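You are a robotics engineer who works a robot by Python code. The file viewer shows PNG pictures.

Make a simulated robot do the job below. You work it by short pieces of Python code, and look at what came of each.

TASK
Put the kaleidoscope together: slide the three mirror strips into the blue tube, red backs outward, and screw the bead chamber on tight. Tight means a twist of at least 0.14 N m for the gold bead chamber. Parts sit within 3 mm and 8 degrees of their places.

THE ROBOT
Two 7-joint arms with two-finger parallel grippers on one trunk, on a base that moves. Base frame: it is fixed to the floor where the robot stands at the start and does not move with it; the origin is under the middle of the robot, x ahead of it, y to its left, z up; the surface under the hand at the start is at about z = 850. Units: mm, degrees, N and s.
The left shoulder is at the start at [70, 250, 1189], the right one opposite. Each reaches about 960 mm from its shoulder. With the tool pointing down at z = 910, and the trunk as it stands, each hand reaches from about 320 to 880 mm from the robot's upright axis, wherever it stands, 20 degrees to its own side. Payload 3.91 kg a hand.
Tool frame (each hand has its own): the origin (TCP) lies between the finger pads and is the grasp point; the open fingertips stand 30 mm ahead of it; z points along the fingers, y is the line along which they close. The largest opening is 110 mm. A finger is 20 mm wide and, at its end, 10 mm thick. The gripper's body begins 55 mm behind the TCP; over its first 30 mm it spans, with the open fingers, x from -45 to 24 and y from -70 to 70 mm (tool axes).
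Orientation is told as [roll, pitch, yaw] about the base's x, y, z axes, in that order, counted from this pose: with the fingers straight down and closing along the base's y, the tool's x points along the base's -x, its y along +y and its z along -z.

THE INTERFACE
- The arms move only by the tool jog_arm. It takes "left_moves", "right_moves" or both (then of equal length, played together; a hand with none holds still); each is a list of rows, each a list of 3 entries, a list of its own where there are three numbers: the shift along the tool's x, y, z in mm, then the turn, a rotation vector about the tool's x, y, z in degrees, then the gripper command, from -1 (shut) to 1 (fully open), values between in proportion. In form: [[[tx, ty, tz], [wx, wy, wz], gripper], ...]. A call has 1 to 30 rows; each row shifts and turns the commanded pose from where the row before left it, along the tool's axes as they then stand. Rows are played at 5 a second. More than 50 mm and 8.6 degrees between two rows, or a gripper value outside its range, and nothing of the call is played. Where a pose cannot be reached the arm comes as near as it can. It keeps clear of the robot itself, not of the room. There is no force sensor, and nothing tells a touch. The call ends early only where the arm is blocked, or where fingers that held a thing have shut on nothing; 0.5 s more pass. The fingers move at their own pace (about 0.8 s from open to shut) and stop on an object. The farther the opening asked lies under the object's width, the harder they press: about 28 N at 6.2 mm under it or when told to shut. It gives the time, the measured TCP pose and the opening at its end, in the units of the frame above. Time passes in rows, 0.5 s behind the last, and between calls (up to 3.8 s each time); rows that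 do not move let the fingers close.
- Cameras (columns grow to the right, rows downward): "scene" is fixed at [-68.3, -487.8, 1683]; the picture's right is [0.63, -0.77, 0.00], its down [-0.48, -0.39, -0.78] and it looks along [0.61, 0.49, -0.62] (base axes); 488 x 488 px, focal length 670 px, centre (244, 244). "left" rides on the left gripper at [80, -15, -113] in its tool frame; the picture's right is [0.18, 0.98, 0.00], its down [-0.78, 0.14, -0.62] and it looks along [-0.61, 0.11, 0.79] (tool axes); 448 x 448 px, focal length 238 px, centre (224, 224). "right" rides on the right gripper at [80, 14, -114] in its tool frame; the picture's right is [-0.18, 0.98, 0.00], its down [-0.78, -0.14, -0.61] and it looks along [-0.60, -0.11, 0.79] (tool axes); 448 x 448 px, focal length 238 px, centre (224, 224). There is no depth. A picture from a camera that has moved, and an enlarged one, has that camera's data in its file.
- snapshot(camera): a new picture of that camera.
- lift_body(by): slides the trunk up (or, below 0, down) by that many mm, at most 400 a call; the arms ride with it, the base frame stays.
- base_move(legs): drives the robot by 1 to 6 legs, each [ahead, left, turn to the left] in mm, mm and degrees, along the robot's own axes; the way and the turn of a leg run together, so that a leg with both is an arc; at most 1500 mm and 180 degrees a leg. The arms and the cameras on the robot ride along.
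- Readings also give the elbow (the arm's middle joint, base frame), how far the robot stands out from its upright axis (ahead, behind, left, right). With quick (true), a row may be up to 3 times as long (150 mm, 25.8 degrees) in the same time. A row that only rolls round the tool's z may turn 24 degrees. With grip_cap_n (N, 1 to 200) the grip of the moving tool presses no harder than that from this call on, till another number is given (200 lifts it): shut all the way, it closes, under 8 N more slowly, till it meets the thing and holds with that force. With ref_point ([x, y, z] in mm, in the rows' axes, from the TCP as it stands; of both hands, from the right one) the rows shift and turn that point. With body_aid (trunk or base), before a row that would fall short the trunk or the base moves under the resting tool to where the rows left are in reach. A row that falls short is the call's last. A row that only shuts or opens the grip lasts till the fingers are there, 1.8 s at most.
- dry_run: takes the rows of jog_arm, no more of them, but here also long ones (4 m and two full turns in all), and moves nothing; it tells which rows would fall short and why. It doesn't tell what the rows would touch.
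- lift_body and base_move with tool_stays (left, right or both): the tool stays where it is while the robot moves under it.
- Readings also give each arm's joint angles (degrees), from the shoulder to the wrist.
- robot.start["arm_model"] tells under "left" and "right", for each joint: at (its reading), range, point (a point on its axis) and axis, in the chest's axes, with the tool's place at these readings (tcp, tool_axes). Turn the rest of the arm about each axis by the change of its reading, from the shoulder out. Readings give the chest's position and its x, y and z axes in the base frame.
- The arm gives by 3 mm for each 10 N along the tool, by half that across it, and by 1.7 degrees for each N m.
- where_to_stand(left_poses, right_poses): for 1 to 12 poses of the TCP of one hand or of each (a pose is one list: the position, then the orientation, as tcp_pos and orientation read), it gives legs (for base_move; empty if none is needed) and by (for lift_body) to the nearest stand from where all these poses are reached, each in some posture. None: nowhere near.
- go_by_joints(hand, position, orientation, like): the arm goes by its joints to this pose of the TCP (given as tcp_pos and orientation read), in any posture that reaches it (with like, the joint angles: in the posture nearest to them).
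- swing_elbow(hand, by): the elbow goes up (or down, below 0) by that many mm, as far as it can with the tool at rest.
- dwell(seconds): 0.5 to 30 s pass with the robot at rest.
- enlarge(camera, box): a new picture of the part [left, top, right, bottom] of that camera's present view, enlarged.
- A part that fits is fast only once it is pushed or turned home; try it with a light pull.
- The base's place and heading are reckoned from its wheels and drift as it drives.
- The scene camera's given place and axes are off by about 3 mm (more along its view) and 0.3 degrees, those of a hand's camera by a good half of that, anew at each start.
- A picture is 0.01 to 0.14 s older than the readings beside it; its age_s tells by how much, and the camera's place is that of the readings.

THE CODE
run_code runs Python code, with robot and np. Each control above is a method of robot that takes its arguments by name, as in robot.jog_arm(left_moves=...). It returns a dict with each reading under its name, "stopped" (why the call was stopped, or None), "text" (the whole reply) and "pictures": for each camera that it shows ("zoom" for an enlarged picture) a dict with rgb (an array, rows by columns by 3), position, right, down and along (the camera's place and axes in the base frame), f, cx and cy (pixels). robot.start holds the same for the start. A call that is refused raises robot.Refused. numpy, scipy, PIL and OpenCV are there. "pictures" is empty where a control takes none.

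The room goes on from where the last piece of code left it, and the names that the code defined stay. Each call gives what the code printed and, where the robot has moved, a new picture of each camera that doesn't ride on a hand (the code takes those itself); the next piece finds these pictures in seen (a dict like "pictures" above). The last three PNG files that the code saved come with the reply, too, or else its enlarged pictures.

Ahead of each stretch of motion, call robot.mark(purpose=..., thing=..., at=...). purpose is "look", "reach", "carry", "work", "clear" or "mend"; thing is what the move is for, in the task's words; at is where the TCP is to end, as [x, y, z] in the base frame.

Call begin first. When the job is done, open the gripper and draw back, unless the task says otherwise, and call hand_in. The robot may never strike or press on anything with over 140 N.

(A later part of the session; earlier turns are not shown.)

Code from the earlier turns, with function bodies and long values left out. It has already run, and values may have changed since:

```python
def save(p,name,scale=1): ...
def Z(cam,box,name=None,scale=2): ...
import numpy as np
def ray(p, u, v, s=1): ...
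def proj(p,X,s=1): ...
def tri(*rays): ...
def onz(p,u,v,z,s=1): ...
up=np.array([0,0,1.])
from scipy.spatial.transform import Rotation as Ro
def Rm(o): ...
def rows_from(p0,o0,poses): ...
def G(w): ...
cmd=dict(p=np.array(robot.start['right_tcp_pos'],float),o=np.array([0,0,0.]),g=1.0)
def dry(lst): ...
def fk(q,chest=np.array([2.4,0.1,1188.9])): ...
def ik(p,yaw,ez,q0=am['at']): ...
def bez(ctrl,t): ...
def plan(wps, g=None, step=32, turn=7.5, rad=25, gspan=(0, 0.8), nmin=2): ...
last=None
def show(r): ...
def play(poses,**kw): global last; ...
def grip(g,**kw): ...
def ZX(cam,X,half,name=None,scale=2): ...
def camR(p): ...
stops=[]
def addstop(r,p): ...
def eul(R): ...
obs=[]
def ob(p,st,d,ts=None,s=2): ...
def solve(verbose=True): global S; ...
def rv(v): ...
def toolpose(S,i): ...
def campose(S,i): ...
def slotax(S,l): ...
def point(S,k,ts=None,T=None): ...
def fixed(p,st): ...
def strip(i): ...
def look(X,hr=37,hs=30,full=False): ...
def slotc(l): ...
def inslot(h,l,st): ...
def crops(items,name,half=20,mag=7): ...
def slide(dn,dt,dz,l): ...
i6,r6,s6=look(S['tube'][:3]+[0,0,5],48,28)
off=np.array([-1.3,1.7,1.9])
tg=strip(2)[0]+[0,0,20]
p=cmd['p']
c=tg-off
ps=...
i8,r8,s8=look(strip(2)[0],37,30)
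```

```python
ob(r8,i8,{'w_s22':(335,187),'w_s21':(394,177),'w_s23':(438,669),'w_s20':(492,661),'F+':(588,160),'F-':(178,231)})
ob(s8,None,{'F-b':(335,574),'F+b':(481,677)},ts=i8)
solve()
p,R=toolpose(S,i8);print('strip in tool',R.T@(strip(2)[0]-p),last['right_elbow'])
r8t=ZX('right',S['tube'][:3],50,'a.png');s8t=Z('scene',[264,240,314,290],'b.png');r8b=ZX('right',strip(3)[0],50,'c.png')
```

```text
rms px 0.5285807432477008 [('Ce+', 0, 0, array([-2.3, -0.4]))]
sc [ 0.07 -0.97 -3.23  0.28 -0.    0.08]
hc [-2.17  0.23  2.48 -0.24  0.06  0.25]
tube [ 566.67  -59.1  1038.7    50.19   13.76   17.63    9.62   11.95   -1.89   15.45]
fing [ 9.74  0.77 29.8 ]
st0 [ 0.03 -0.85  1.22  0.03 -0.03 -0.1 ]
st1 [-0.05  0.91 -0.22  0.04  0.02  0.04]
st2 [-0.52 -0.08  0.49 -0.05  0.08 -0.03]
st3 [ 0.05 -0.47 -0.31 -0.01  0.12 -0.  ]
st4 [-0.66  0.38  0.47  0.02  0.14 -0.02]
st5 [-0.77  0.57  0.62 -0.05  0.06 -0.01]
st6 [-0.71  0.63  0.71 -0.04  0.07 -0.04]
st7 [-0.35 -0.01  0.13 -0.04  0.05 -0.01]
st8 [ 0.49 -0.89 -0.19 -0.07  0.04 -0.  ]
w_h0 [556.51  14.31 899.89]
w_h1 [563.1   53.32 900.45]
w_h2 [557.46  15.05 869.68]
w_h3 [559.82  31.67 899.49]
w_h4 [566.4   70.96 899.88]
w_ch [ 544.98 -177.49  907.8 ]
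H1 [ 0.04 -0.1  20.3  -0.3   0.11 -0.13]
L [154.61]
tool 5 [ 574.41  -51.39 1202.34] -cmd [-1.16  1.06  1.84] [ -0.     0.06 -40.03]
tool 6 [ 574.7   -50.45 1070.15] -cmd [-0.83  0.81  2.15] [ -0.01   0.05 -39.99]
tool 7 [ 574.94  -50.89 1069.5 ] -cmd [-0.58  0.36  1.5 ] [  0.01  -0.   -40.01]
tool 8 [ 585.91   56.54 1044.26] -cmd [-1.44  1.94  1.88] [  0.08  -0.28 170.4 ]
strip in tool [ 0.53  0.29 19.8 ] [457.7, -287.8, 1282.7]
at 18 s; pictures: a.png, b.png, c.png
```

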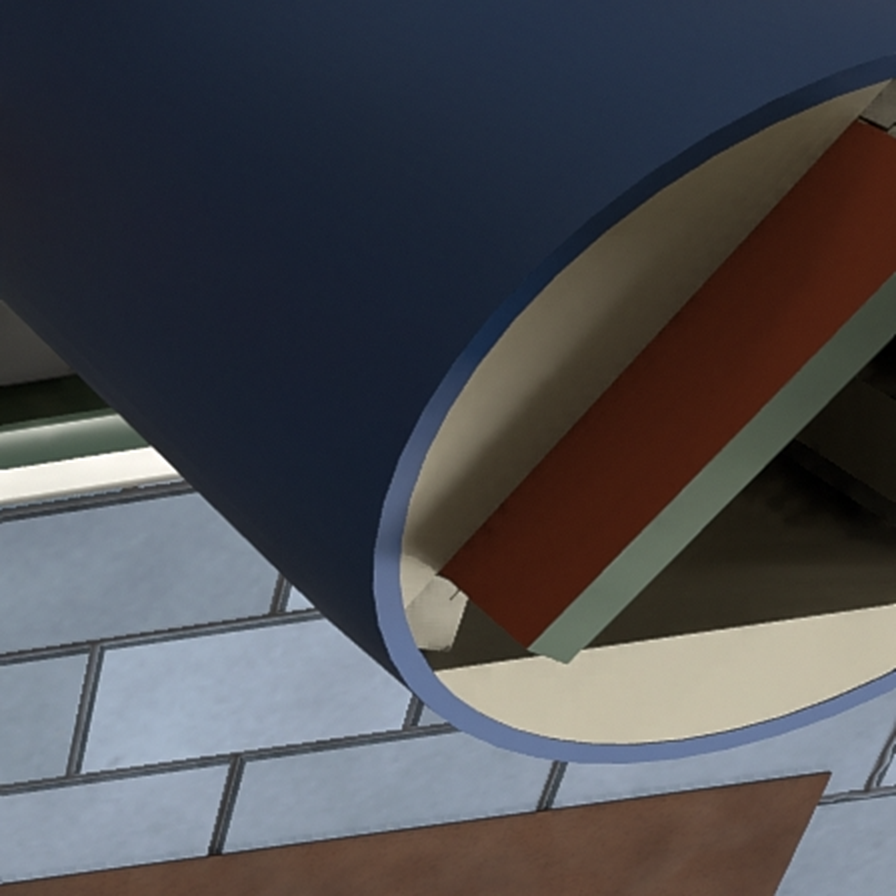

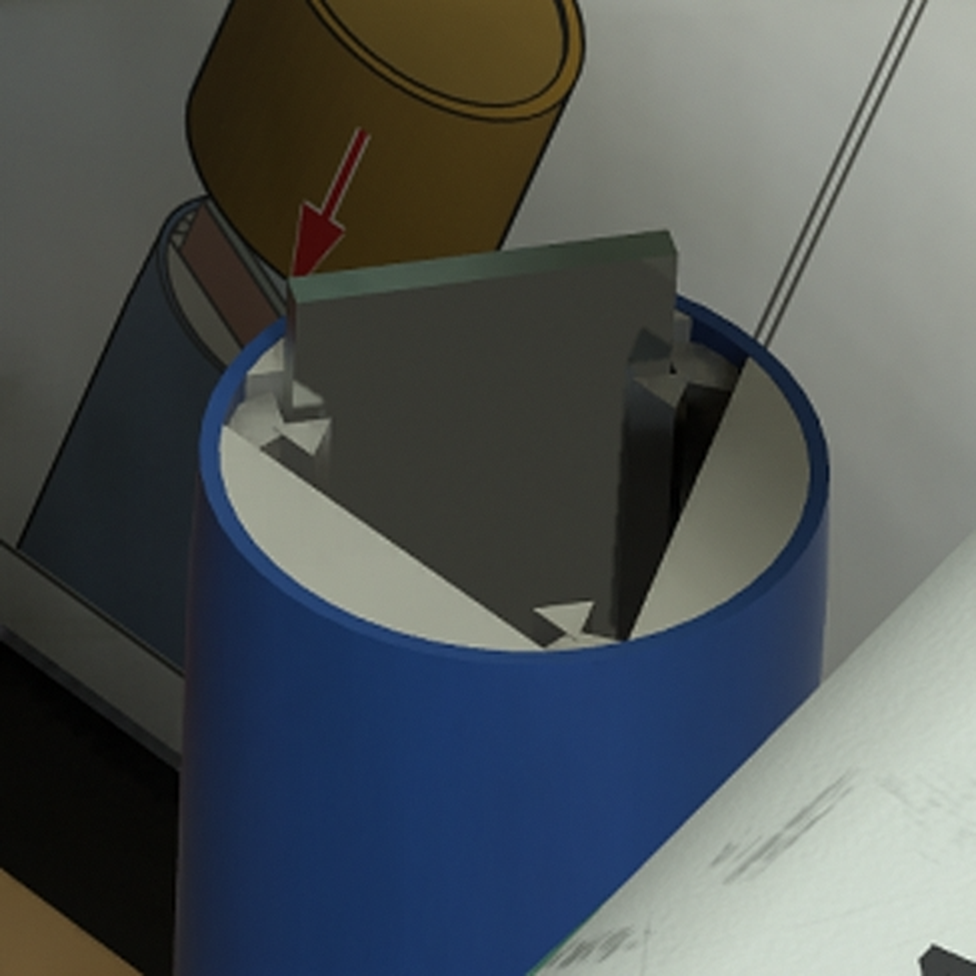

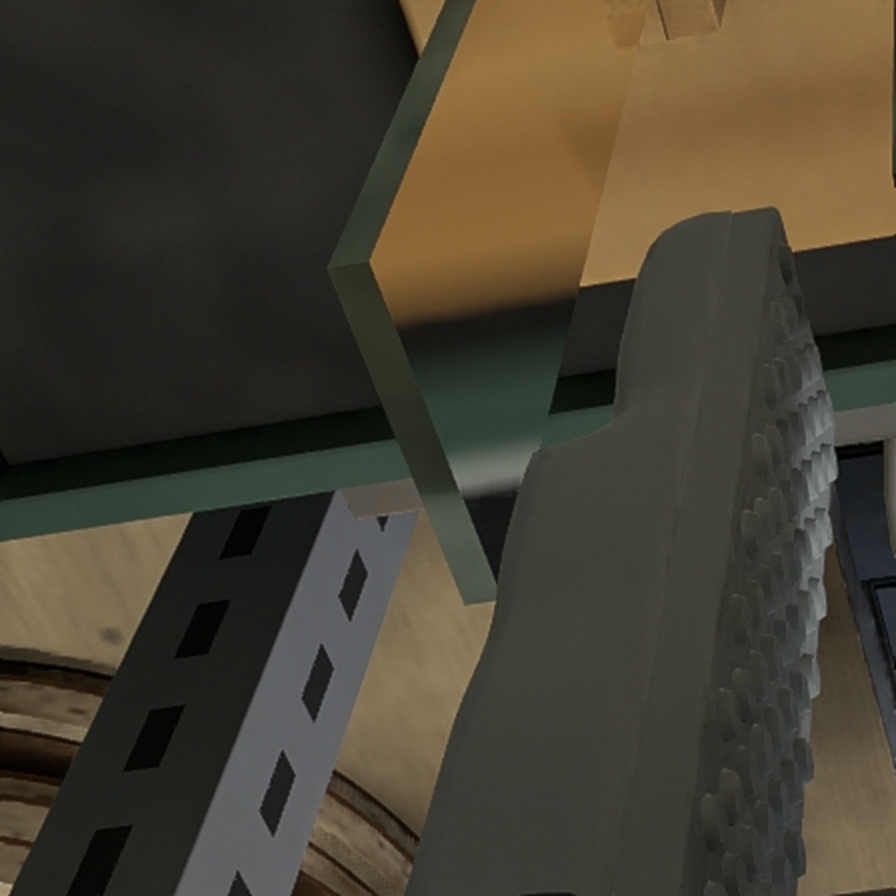

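```python
ob(r8b,i8,{'w_s32':(328,268),'w_s31':(370,262),'w_s33':(465,605)})
ob(r8t,i8,{'w_a0':(528,651),'w_a1':(569,664)});ob(s8t,None,{'w_a0':(288,278),'w_a1':(297,303)})
off=np.array([-1.3,1.3,1.8])
c=slotc('B')-off;zh=S['tube'][2]+12+154.6+19.8-off[2]
p=cmd['p']
ps=plan([[p[0],p[1],p[2]+65,-189.7],[p[0]-4,p[1]-40,1238,-170],[c[0],c[1]+4,1234,-159.8],[c[0],c[1],zh,-159.8]],rad=[25,45,6])
print(robot.dry_run(right_moves=rows_from(cmd['p'],cmd['o'],ps))['text'])
grip(-1)
assert 1<last['right_grip_width']<3.5
robot.mark(purpose='carry',thing='second mirror strip into the blue tube',at=(slotc('B')+[0,0,31]).tolist())
play([(a,b,-1) for a,b,_ in ps])
i9,r9,s9=look(S['tube'][:3]+[0,0,5],30,28)
r9f=ZX('right',cmd['p']-[0,0,18],30,'c.png')
```

```text
every row is in reach
t 18.4 stopped None tcp [586.4, 55.5, 1044.8] [0.2, -0.2, 170.4] w 1.9 
   cmd [ 587.36   54.61 1042.38] [   0.     0.  -189.7] q [104.6, 8.3, -102.7, 83.8, -74.2, 81.4, 82.2] chest [1.8, 0.7, 1188.9] [1.9, 0.4, 0.1]
t 21.1 stopped None tcp [571.7, -71.4, 1224.0] [-0.2, 0.0, -159.8] w 1.9 
   cmd [ 572.01  -71.37 1223.3 ] [   0.     0.  -159.8] q [115.4, 24.7, -91.5, 89.6, -66.9, 98.9, 46.3] chest [2.5, -0.2, 1189.2] [1.9, 0.4, 0.1]
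stop 9 tcp-cmd [-0.31 -0.03  0.7 ] cam-cmd [-1.32 -0.1  -0.28] fk-cmd [-2.4  -0.23  1.36] ori [  -0.2    0.  -159.8] [  -0.2    -0.12 -159.96] [  -0.07    0.16 -159.84]
at 21 s; pictures: scene, a.png, b.png, c.png
```

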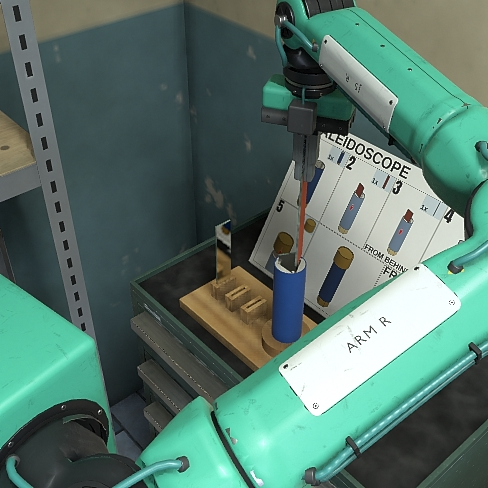

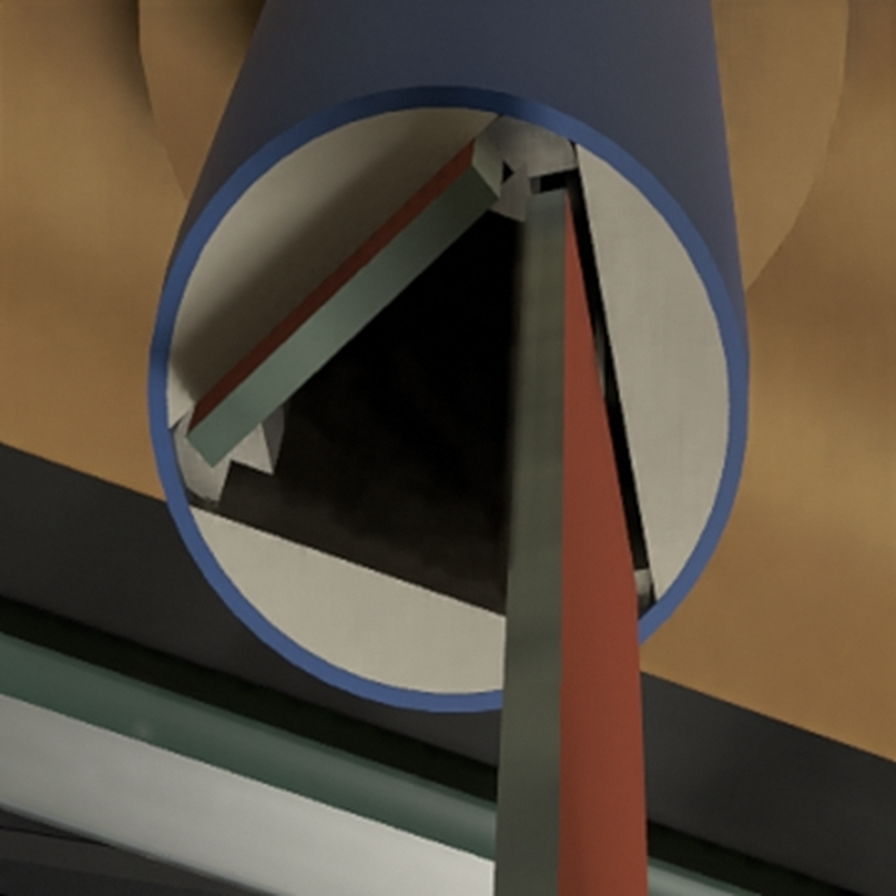

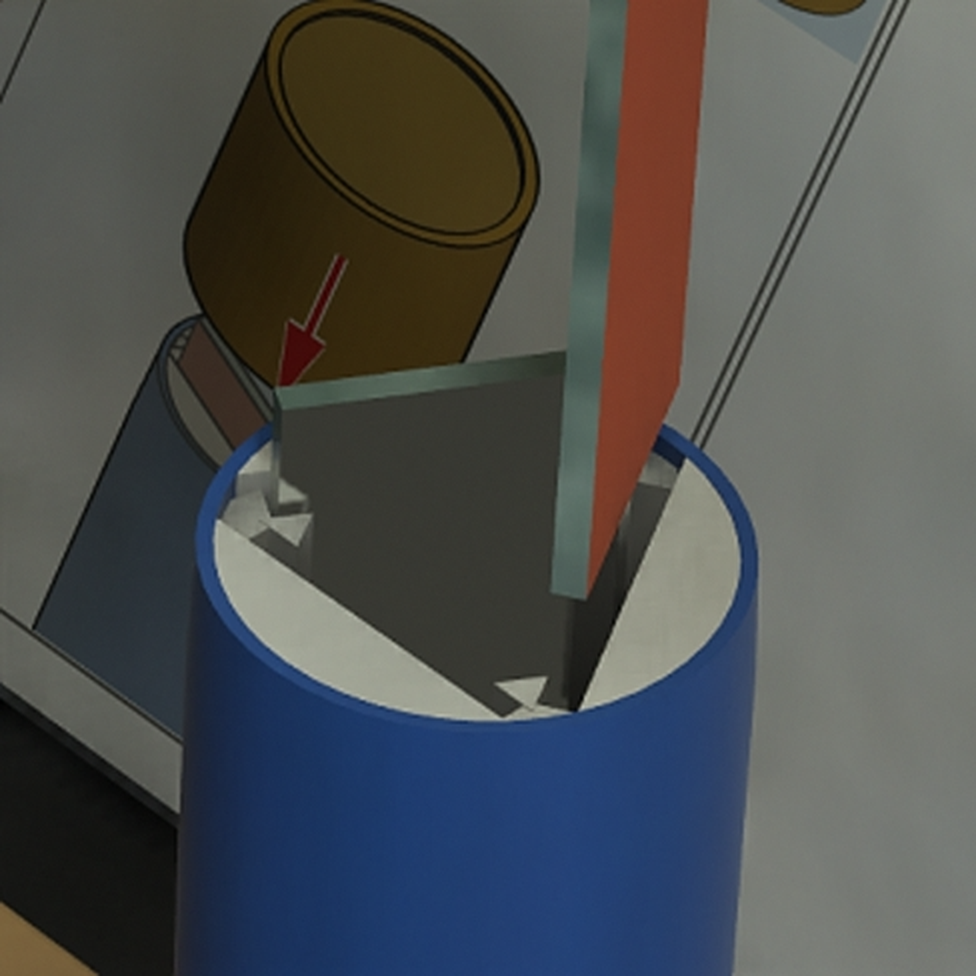

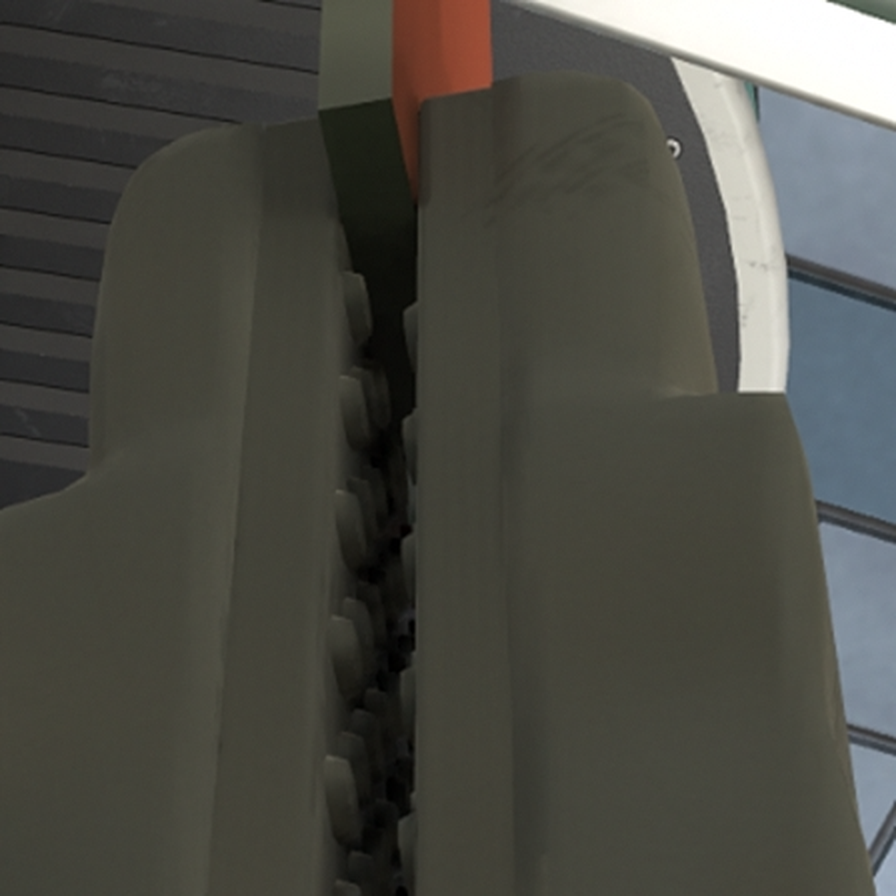

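```python
EP=[7] # stops at which the tube was found shifted a little
def epoch(ts): return 0 if ts is None else sum(ts>=e for e in EP)
_point=point
def point(S,k,ts=None,T=None):
    if k[0] in 'ABC' and epoch(ts)<len(EP):
        d=S[f'ep{epoch(ts)}'];t=S['tube'].copy();t[[0,1,3]]+=d
        return _point({'tube':t},k)
    return _point(S,k,ts,T)
def solve(verbose=True):
    global S
    x0={'sc':np.zeros(6),'hc':np.zeros(6),'tube':S['tube'],'fing':np.array([10,0.5,30.]),'L':np.array([155.])}
    used=sorted({o[5] for o in obs if o[5] is not None}|{o[2] for o in obs if o[2] is not None})
    for i in used: x0[f'st{i}']=np.zeros(6)
    for i in range(len(EP)): x0[f'ep{i}']=np.zeros(3)
    for o in obs:
        if o[0].startswith('w_'): x0[o[0]]=np.array([570,0,1000.])
        if o[0].startswith('H'): x0[o[0][:2]]=np.array([0,0,20,0,0,0.])
    for k in x0:
        if k in S: x0[k]=S[k]
    keys=list(x0);idx=np.cumsum([0]+[len(x0[k]) for k in keys])
    def un(x): return {k:x[idx[i]:idx[i+1]] for i,k in enumerate(keys)}
    def f(x,det=False):
        S=un(x);res=[S['sc'][:3]/3,S['sc'][3:]/0.3,S['hc'][:3]/1.7,S['hc'][3:]/0.2,(S['fing']-[10,0.5,30])/[0.3,0.7,0.4],(S['L']-155)/3]
        T={i:toolpose(S,i) for i in used};C={i:campose(S,i) for i in [None]+used}
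        for i in used:
            s=stops[i];p,R=T[i];res+=[(p-s['tcp'])/1.0,(p-s['pc'])/0.8,Ro.from_matrix(R.T@s['R']).as_rotvec(degrees=True)/0.15,S[f'st{i}'][3:]/0.1]
        for k in keys:
            if k[0]=='H': res.append((S[k]-[0,0,20,0,0,0])/[1.5,0.3,1.5,0.5,2,0.5])
            if k[:2]=='ep': res.append(S[k]/[1,1,2])
        e=[]
        for k,p,st,u,v,ts in obs:
            X=point(S,k,ts,T);c,R=C[st];d=R.T@(X-c)
            e.append(np.array([d[0]/d[2]*p['f']+p['cx']-u,d[1]/d[2]*p['f']+p['cy']-v]))
        if det: return e
        return np.concatenate(res+e)
    x=np.concatenate([x0[k] for k in keys]).astype(float)
    for it in range(5):
        r=f(x);J=np.stack([(f(x+1e-4*e)-r)/1e-4 for e in np.eye(len(x))],1);dx=np.linalg.lstsq(J,-r,rcond=None)[0];x=x+dx
        if np.abs(dx).max()<0.3: break
    S=un(x)
    e=np.array(f(x,True));print('rms px',np.sqrt((e**2).mean()),[(o[0],o[2],o[5],ee.round(1)) for o,ee in zip(obs,e) if np.abs(ee).max()>2.2])
    for k in keys:
        if k[0] in 'HL' or k[:2] in ('tu','ep') or (verbose and k[:2] not in ('st',)): print(k,S[k])
    i=used[-1];p,R=toolpose(S,i);print('tool',i,p,'-cmd',p-stops[i]['cmd'],eul(R))
ob(s8t,None,{'Ae+':(245,376),'Ae-':(690,317),'Be+':(751,357),'Ce+':(547,647),'Ce-':(222,425),'At+':(329,418),'Ct-':(315,455),'At-':(635,379),'Bt+':(676,405),'Bt-':(594,601),'Ct+':(534,610)},ts=i8)
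ob(r9,i9,{'Be+':(575,143),'Be-':(656,603),'Ce-':(191,505),'Ct-':(273,475),'Cn-':(231,459),'Bn+':(529,178),'w_a0':(186,436),'w_a1':(212,466),'H2b+-':(527,197),'H2b++':(567,189)})
ob(s9,None,{'H2b--':(551,592),'H2b-+':(586,600),'H2b++':(679,385),'Bt-':(548,676),'Ct+':(495,684),'Be+':(687,459),'Ce-':(216,519)},ts=i9)
ob(r9f,i9,{'H2t+-':(318,110),'H2t++':(391,98),'F+':(421,101)})
import time;t0=time.time();solve(False);print(time.time()-t0);o=inslot('H2','B',i9);print(S['w_a0'],S['w_a1'])
crops([(r9,i9,k,i9) for k in ('H2b+-','H2b++','Bn+')]+[(s9,None,k,i9) for k in ('H2b--','H2b-+','H2b++')],'a.png')
```

```text
rms px 0.5457742145579291 [('Ce+', 0, 0, array([-2.5, -0.5]))]
tube [ 566.33  -59.53 1038.95   50.51   13.77   17.64    9.63   11.97   -1.88   15.47]
L [154.63]
ep0 [ 0.1   0.19 -0.34]
H1 [ 0.08 -0.08 20.19 -0.22  0.15 -0.15]
H2 [-0.48 -0.03 20.67  0.05  0.36 -0.12]
tool 9 [ 571.68  -70.65 1222.98] -cmd [-0.33  0.73 -0.31] [  -0.24   -0.03 -159.89]
2.170633554458618
b00 n,t,z [-0.3   1.51  8.74]
b+0 n,t,z [-0.23 16.51  8.83]
b-0 n,t,z [ -0.38 -13.49   8.66]
t00 n,t,z [  0.47   0.63 163.37]
[ 563.77  -39.57 1048.1 ] [ 561.89  -41.92 1048.11]
at 21 s; pictures: a.png
```

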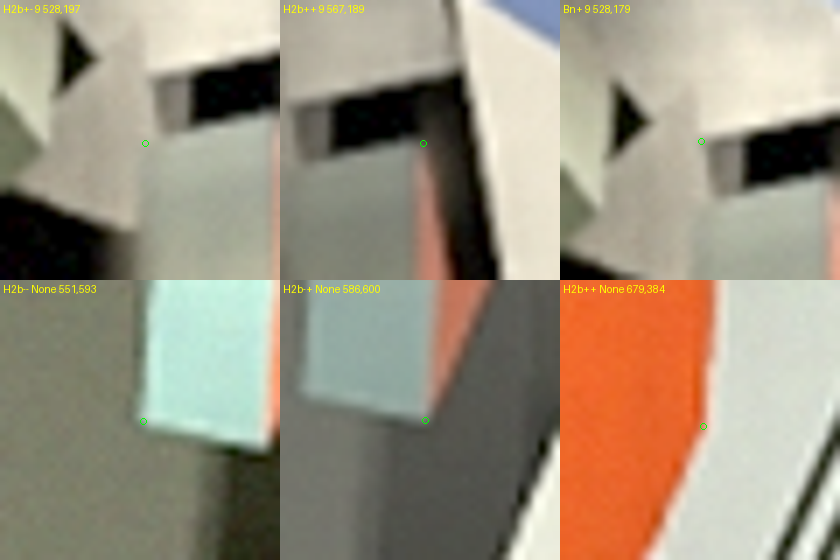

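```python
n,t=slotax(S,'B')
p=cmd['p']-1.45*t+0.25*n;o_=cmd['o']+[0,0,0.3]
play([(p-[0,0,3],o_,-1),(p-[0,0,6.5],o_,-1),(p-[0,0,9],o_,-1)])
i10,r10,s10=look(S['tube'][:3]+[0,0,5],30,28)
```

```text
t 22.0 stopped None tcp [569.3, -71.2, 1213.4] [-0.2, 0.0, -159.3] w 1.9 
   cmd [ 570.74  -72.12 1214.3 ] [   0.     0.  -159.5] q [114.7, 25.0, -91.7, 90.6, -67.3, 98.2, 46.3] chest [2.4, -0.3, 1189.2] [1.9, 0.4, 0.1]
stop 10 tcp-cmd [-1.44  0.92 -0.9 ] cam-cmd [-1.52  1.47 -0.  ] fk-cmd [-2.88  0.67  1.05] ori [  -0.2   -0.  -159.3] [  -0.26   -0.09 -159.46] [  -0.16    0.02 -159.34]
at 22 s; pictures: scene, a.png, b.png
```

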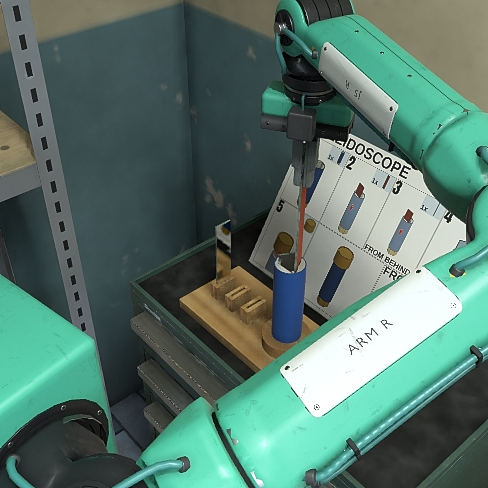

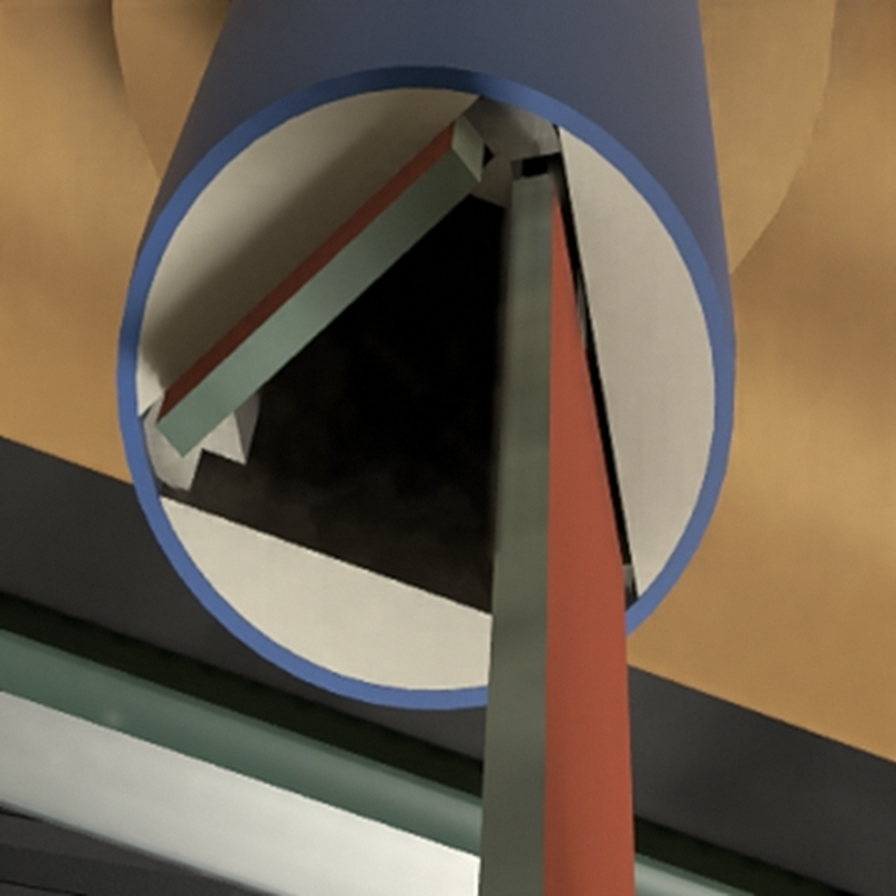

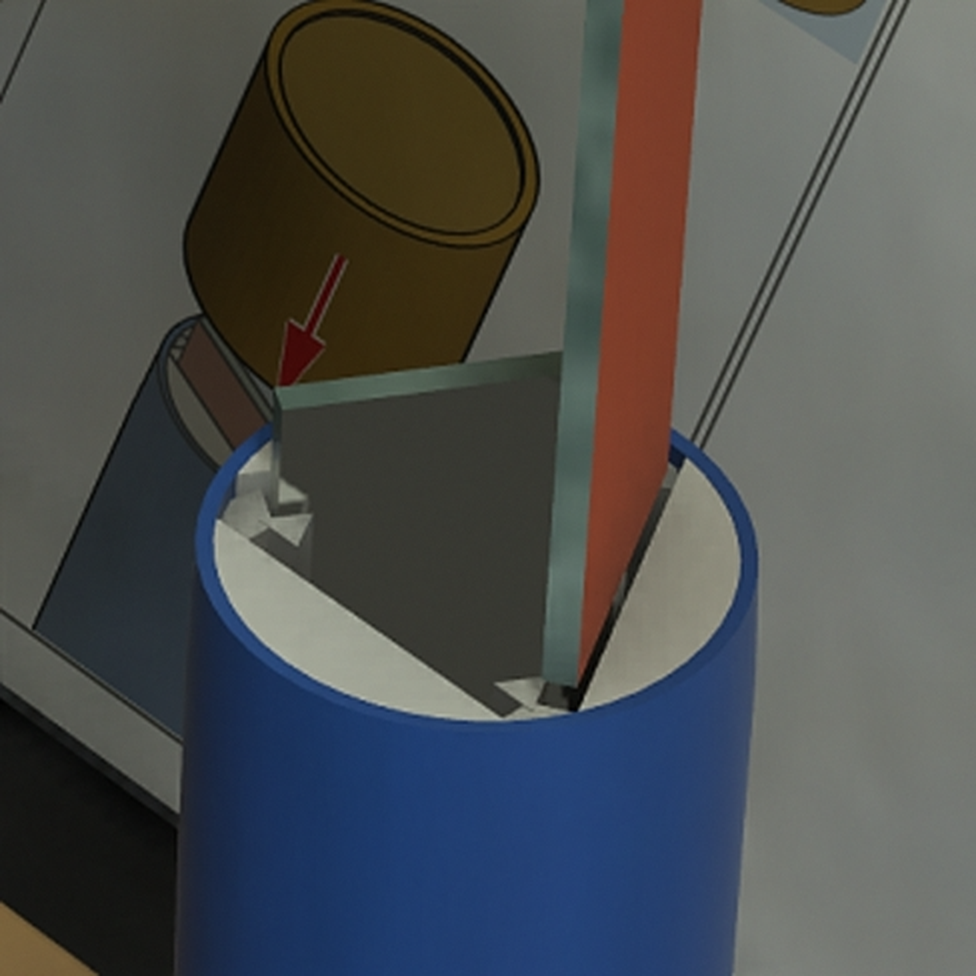

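```python
ob(r10,i10,{'Be+':(558,126),'Be-':(638,599),'Ce-':(160,497),'Ct-':(245,465),'Cn-':(202,450),'Bn+':(511,161),'w_a0':(156,425),'w_a1':(183,457),'H2b+-':(513,179),'H2b++':(553,172)})
ob(s10,None,{'H2b--':(542,678),'H2b-+':(577,686),'H2b++':(669,465)},ts=i10)
solve(False);o=inslot('H2','B',i10)
crops([(r10,i10,k,i10) for k in ('H2b+-','H2b++','Bn+')]+[(s10,None,k,i10) for k in ('H2b--','H2b-+','H2b++')],'a.png')
```

```text
rms px 0.5462378771542723 [('Ce+', 0, 0, array([-2.5, -0.5])), ('Ce+', None, 8, array([0.7, 2.2]))]
tube [ 566.26  -59.48 1038.93   50.53   13.77   17.64    9.63   11.96   -1.88   15.47]
L [154.56]
ep0 [ 0.1   0.2  -0.36]
H1 [ 0.1  -0.08 20.22 -0.23  0.19 -0.15]
H2 [-0.27  0.01 20.28  0.02  0.39 -0.1 ]
tool 10 [ 569.67  -71.07 1214.54] -cmd [-1.07  1.04  0.24] [  -0.22   -0.02 -159.42]
b00 n,t,z [-0.35 -0.17  0.77]
b+0 n,t,z [-0.39 14.83  0.87]
b-0 n,t,z [ -0.32 -15.17   0.68]
t00 n,t,z [  0.29  -1.15 155.33]
at 22 s; pictures: a.png
```

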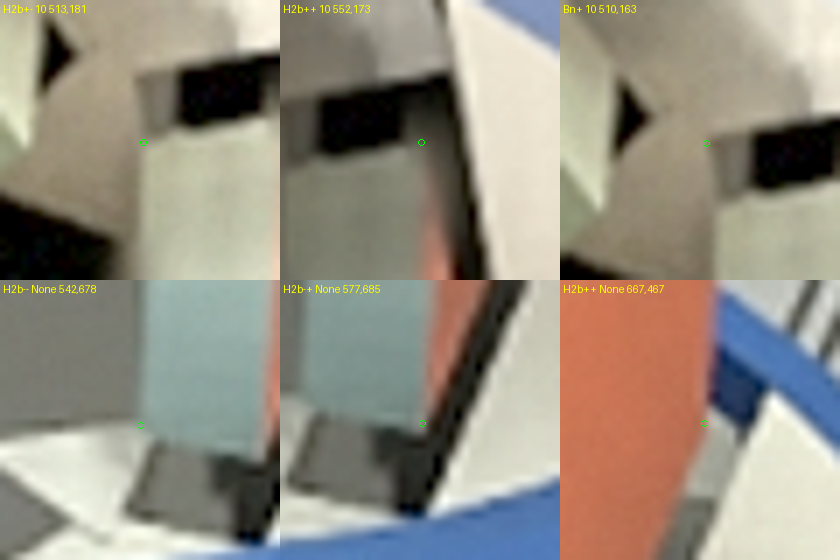

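```python
p=cmd['p']+0.15*t+0.35*n
play([(p-[0,0,d],cmd['o'],-1) for d in (1.5,4,8,12)])
i11,r11,s11=look(S['tube'][:3]+[0,0,5],30,28)
```

```text
t 23.1 stopped None tcp [570.6, -71.1, 1203.3] [-0.2, 0.1, -159.3] w 1.9 
   cmd [ 571.    -72.39 1202.3 ] [   0.     0.  -159.5] q [113.9, 25.3, -92.0, 91.4, -68.1, 97.3, 46.6] chest [2.5, -0.2, 1189.2] [1.9, 0.4, 0.1]
stop 11 tcp-cmd [-0.4   1.29  1.  ] cam-cmd [-1.05 -0.41  1.15] fk-cmd [-2.2   0.77  2.61] ori [  -0.2    0.1 -159.3] [  -0.19    0.   -159.46] [  -0.19    0.15 -159.41]
at 23 s; pictures: scene, a.png, b.png
```

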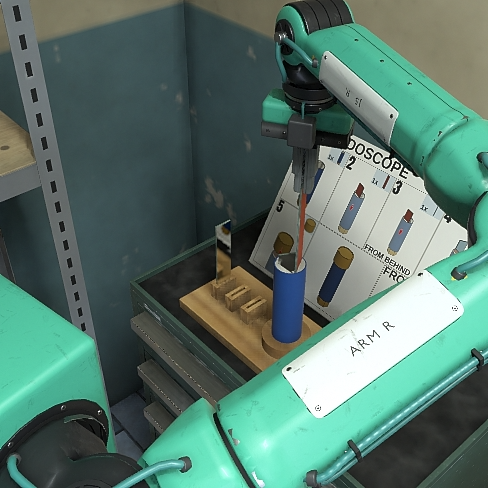

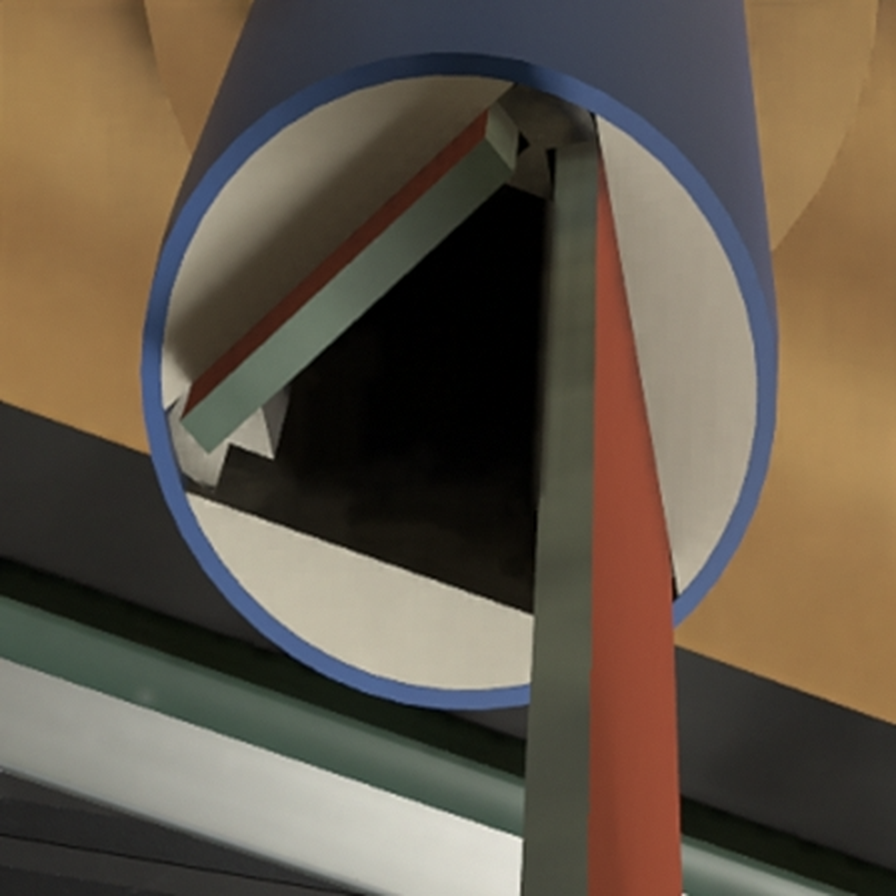

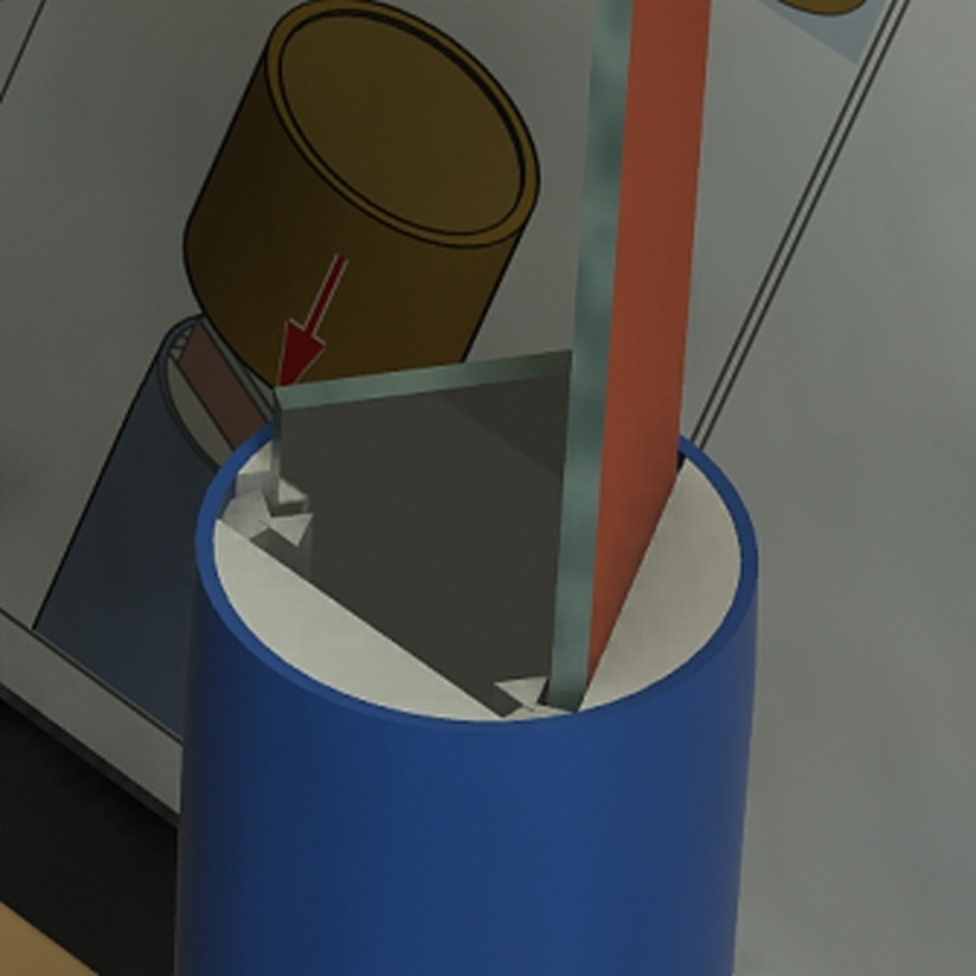

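```python
play(slide(-1.1,0.45,133.3,'B'))
i12,r12,s12=look(S['tube'][:3]+[0,0,5],48,28)
```

```text
t 25.8 stopped None tcp [570.5, -70.3, 1069.9] [-0.1, 0.1, -159.2] w 1.9 
   cmd [ 571.04  -71.2  1069.  ] [   0.     0.  -159.5] q [104.5, 26.7, -98.2, 98.5, -77.5, 86.4, 49.8] chest [3.4, -0.4, 1189.1] [1.9, 0.4, 0.1]
stop 12 tcp-cmd [-0.54  0.9   0.9 ] cam-cmd [-2.06  0.97 -0.32] fk-cmd [-1.85  1.65  1.5 ] ori [  -0.1    0.1 -159.2] [  -0.11   -0.11 -159.52] [  -0.07    0.14 -159.3 ]
at 26 s; pictures: scene, a.png, b.png
```

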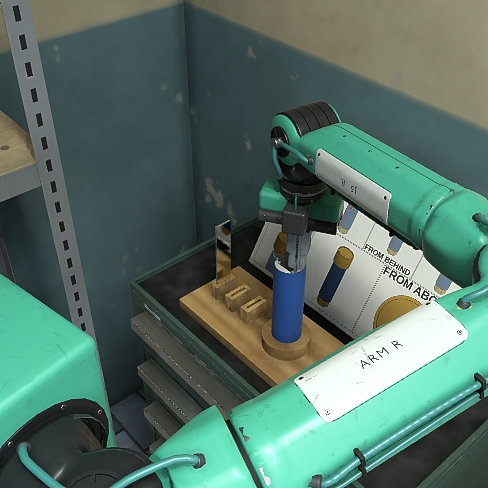

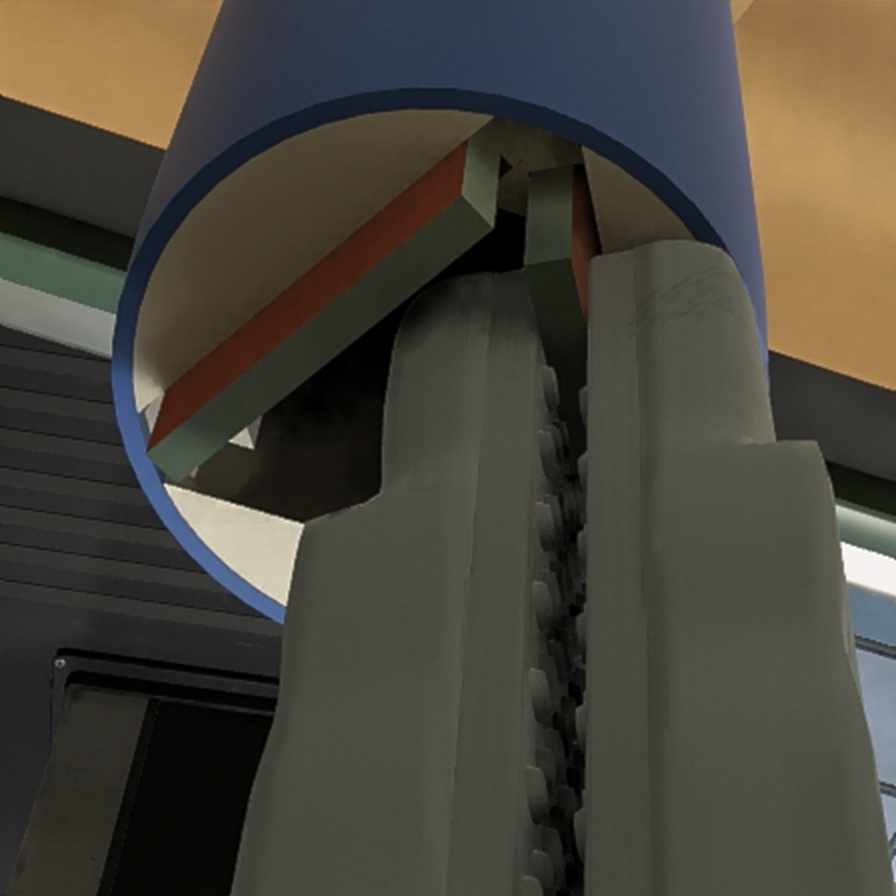

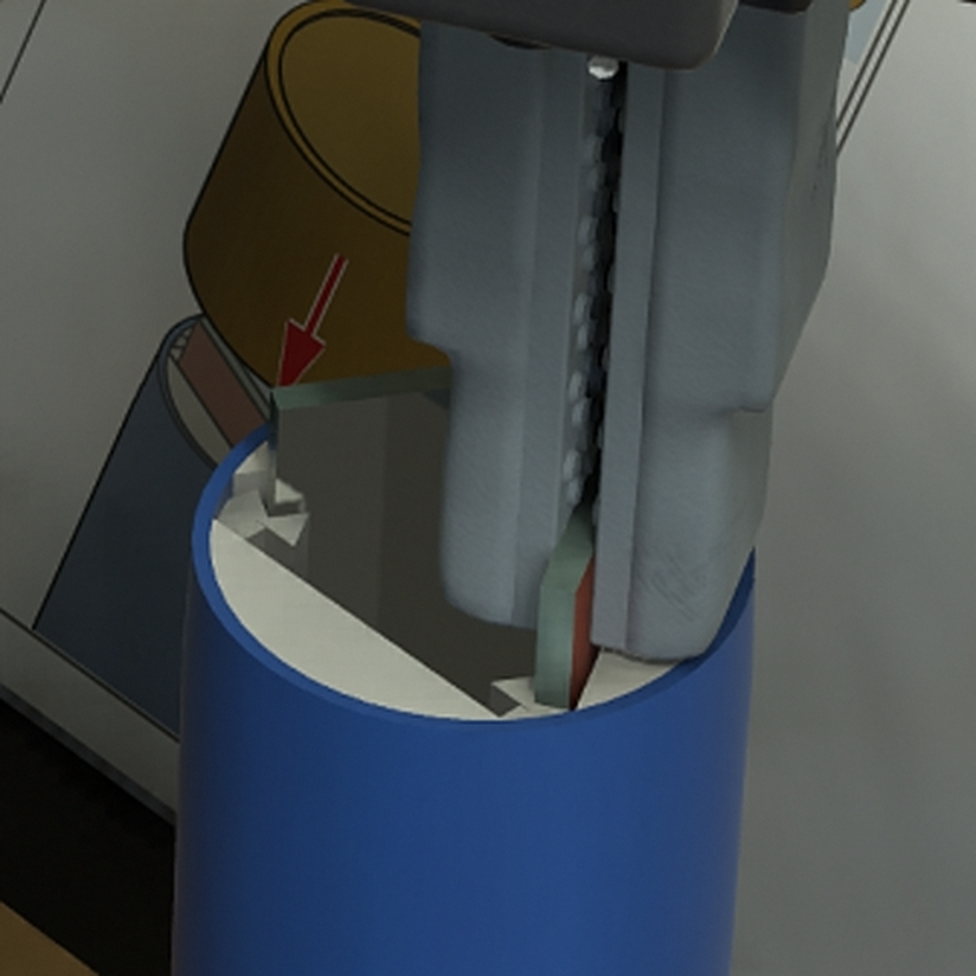

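```python
robot.mark(purpose='clear',thing='second mirror strip',at=(slotc('B')+[0,0,60]).tolist())
grip(G(6))
assert last['right_grip_width']>4.5
off=np.array([-1.6,2.0,1.9])
print(strip(3))
tg=strip(3)[0]+[0,0,20.3]
robot.mark(purpose='reach',thing='third mirror strip',at=tg.tolist())
p=cmd['p'];c=tg-off
ps=plan([[p[0],p[1],p[2]+30,-159.5],[c[0],c[1],c[2]+48,-189.6],[*c,-189.6]],g=G(20),rad=[14,28],step=26,gspan=(0.2,0.7))
print(len(ps))
play(ps)
i13,r13,s13=look(strip(3)[0],37,30)
s13t=Z('scene',[264,240,314,290],'c.png')
```

```text
t 26.8 stopped None tcp [570.2, -69.8, 1070.1] [-0.1, 0.0, -159.2] w 5.7 
   cmd [ 571.04  -71.2  1069.  ] [   0.     0.  -159.5] q [104.5, 26.7, -98.2, 98.5, -77.4, 86.5, 49.8] chest [3.4, -0.3, 1189.1] [1.9, 0.4, 0.1]
(array([ 593.03,   95.46, 1024.44]), np.float64(30.046372451131873), np.float64(-9.848037863969713))
11
t 29.6 stopped None tcp [592.4, 94.6, 1043.7] [0.2, -0.1, 170.4] w 19.2 
   cmd [ 594.63   93.46 1042.84] [   0.     0.  -189.6] q [102.9, 2.9, -100.8, 77.6, -75.3, 83.2, 82.2] chest [1.4, 0.4, 1189.1] [1.9, 0.4, 0.1]
stop 13 tcp-cmd [-2.23  1.14  0.86] cam-cmd [-2.79  0.94 -0.15] fk-cmd [-4.82  1.67  2.72] ori [  0.2  -0.1 170.4] [  0.06  -0.08 170.29] [  0.18   0.13 170.41]
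at 30 s; pictures: scene, a.png, b.png, c.png
```

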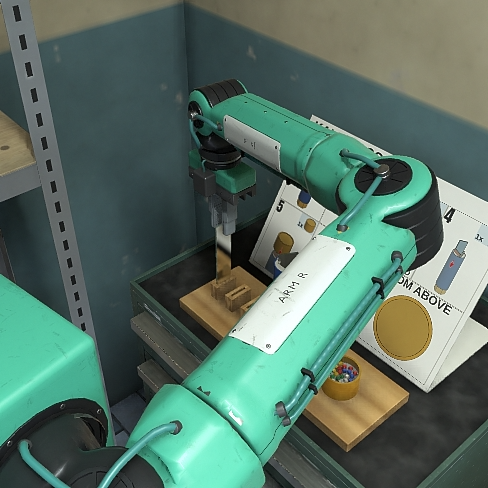

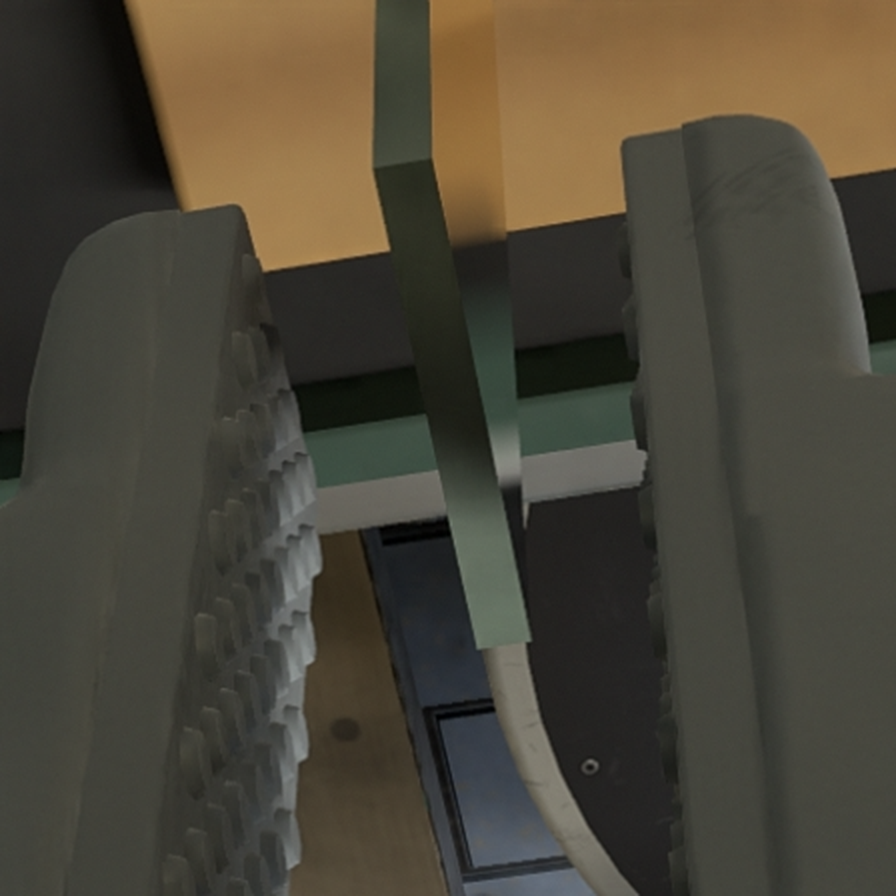

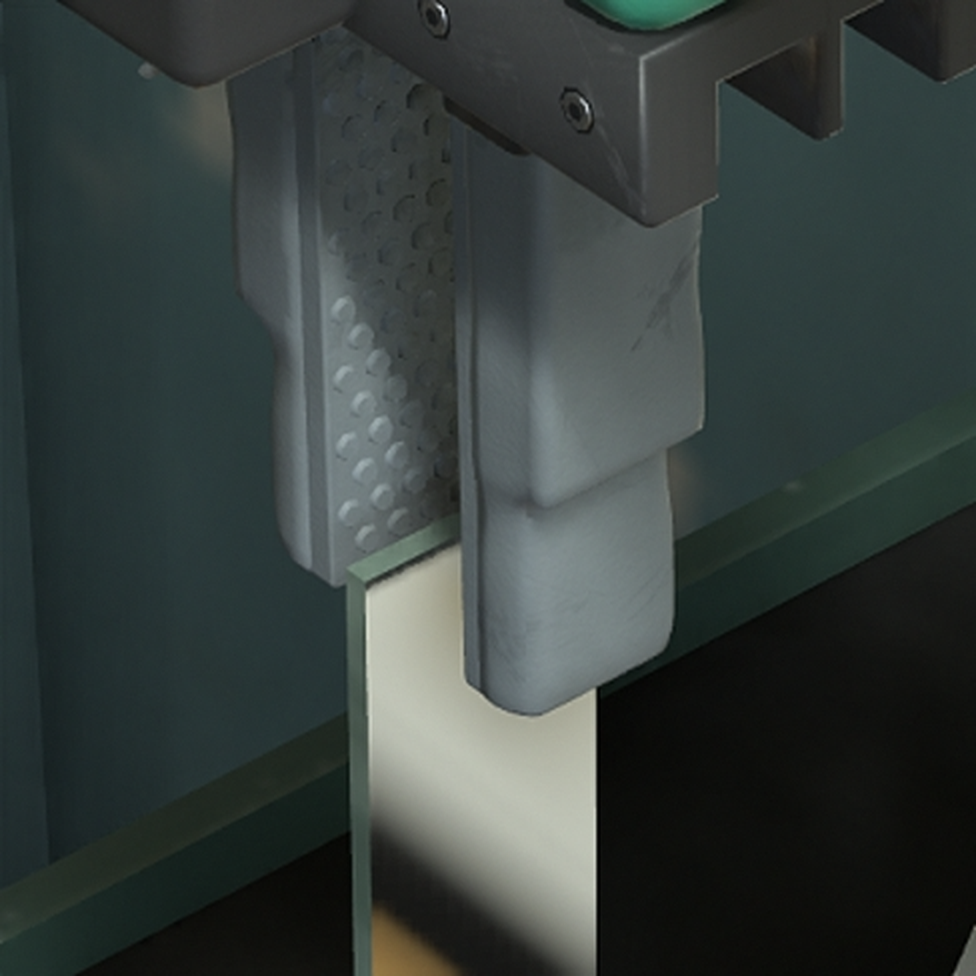

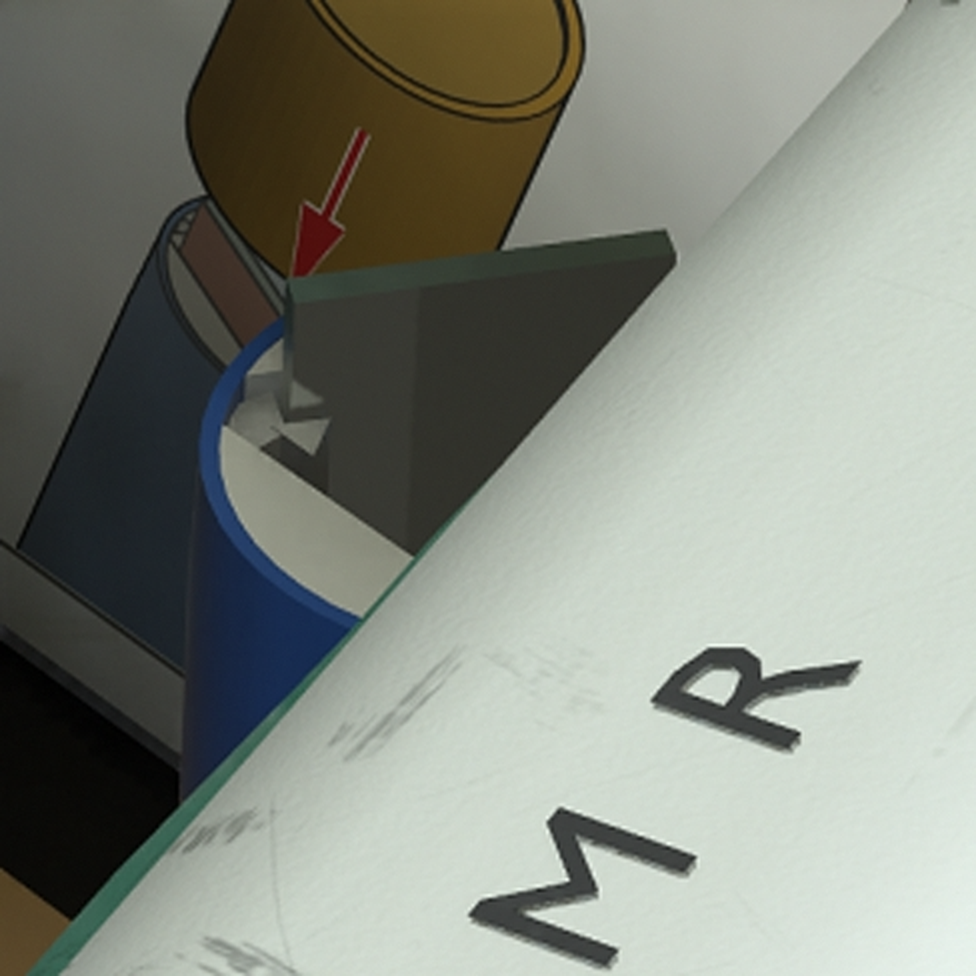

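```python
ob(r13,i13,{'w_s32':(373,168),'w_s31':(432,158),'w_s33':(476,650),'w_s30':(530,642),'F+':(623,139),'F-':(239,204)})
ob(s13,None,{'F-b':(335,587),'F+b':(465,683)},ts=i13)
solve(False);p,R=toolpose(S,i13);d=R.T@(strip(3)[0]-p);print('strip in tool',d)
assert np.abs(d-[0,0,20]).max()<1.3
off=np.array([-1.0,1.0,0.3])
c=slotc('C')-off;zh=1225
p=cmd['p']
ps=plan([[p[0],p[1],p[2]+65,-189.6],[p[0]-15,p[1]-70,1240,-125],[c[0],c[1]+3,1235,-99.6],[c[0],c[1],zh,-99.6]],rad=[25,50,6],turn=8.2)
tx=robot.dry_run(right_moves=rows_from(cmd['p'],cmd['o'],ps))['text'];print(tx);assert 'every row' in tx
grip(-1)
assert 1<last['right_grip_width']<3.5
robot.mark(purpose='carry',thing='third mirror strip into the blue tube',at=(slotc('C')+[0,0,31]).tolist())
play([(a,b,-1) for a,b,_ in ps])
i14,r14,s14=look(S['tube'][:3]+[0,0,5],30,28)
r14f=ZX('right',cmd['p']-[0,0,18],30,'c.png')
```

```text
rms px 0.5433784603918661 [('Ce+', 0, 0, array([-2.5, -0.5])), ('Ce+', None, 8, array([0.7, 2.3]))]
tube [ 566.21  -59.56 1038.74   50.56   13.76   17.64    9.63   11.96   -1.88   15.47]
L [154.59]
ep0 [ 0.09  0.19 -0.36]
H1 [ 0.07 -0.08 20.29 -0.21  0.18 -0.17]
H2 [-0.31  0.01 20.37  0.03  0.38 -0.11]
tool 13 [ 592.58   95.12 1044.05] -cmd [-2.05  1.66  1.21] [  0.09  -0.08 170.32]
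strip in tool [ 0.29 -0.29 19.87]
every row is in reach
t 30.2 stopped None tcp [592.7, 95.1, 1043.9] [0.2, -0.1, 170.4] w 2.2 
   cmd [ 594.63   93.46 1042.84] [   0.     0.  -189.6] q [102.9, 2.9, -100.7, 77.5, -75.3, 83.2, 82.1] chest [1.5, 0.5, 1189.1] [1.9, 0.4, 0.1]
t 33.6 stopped None tcp [554.0, -56.4, 1226.0] [-0.1, -0.1, -99.5] w 2.2 
   cmd [ 555.67  -58.64 1225.  ] [  0.    0.  -99.6] q [113.0, 23.5, -86.8, 91.5, -68.3, 101.4, -9.8] chest [2.2, 0.6, 1188.6] [1.9, 0.4, 0.1]
stop 14 tcp-cmd [-1.67  2.24  1.  ] cam-cmd [-1.09  1.93 -0.36] fk-cmd [-3.94  3.64  1.5 ] ori [ -0.1  -0.1 -99.5] [  0.03  -0.32 -99.54] [  0.05  -0.07 -99.41]
at 34 s; pictures: scene, a.png, b.png, c.png
```

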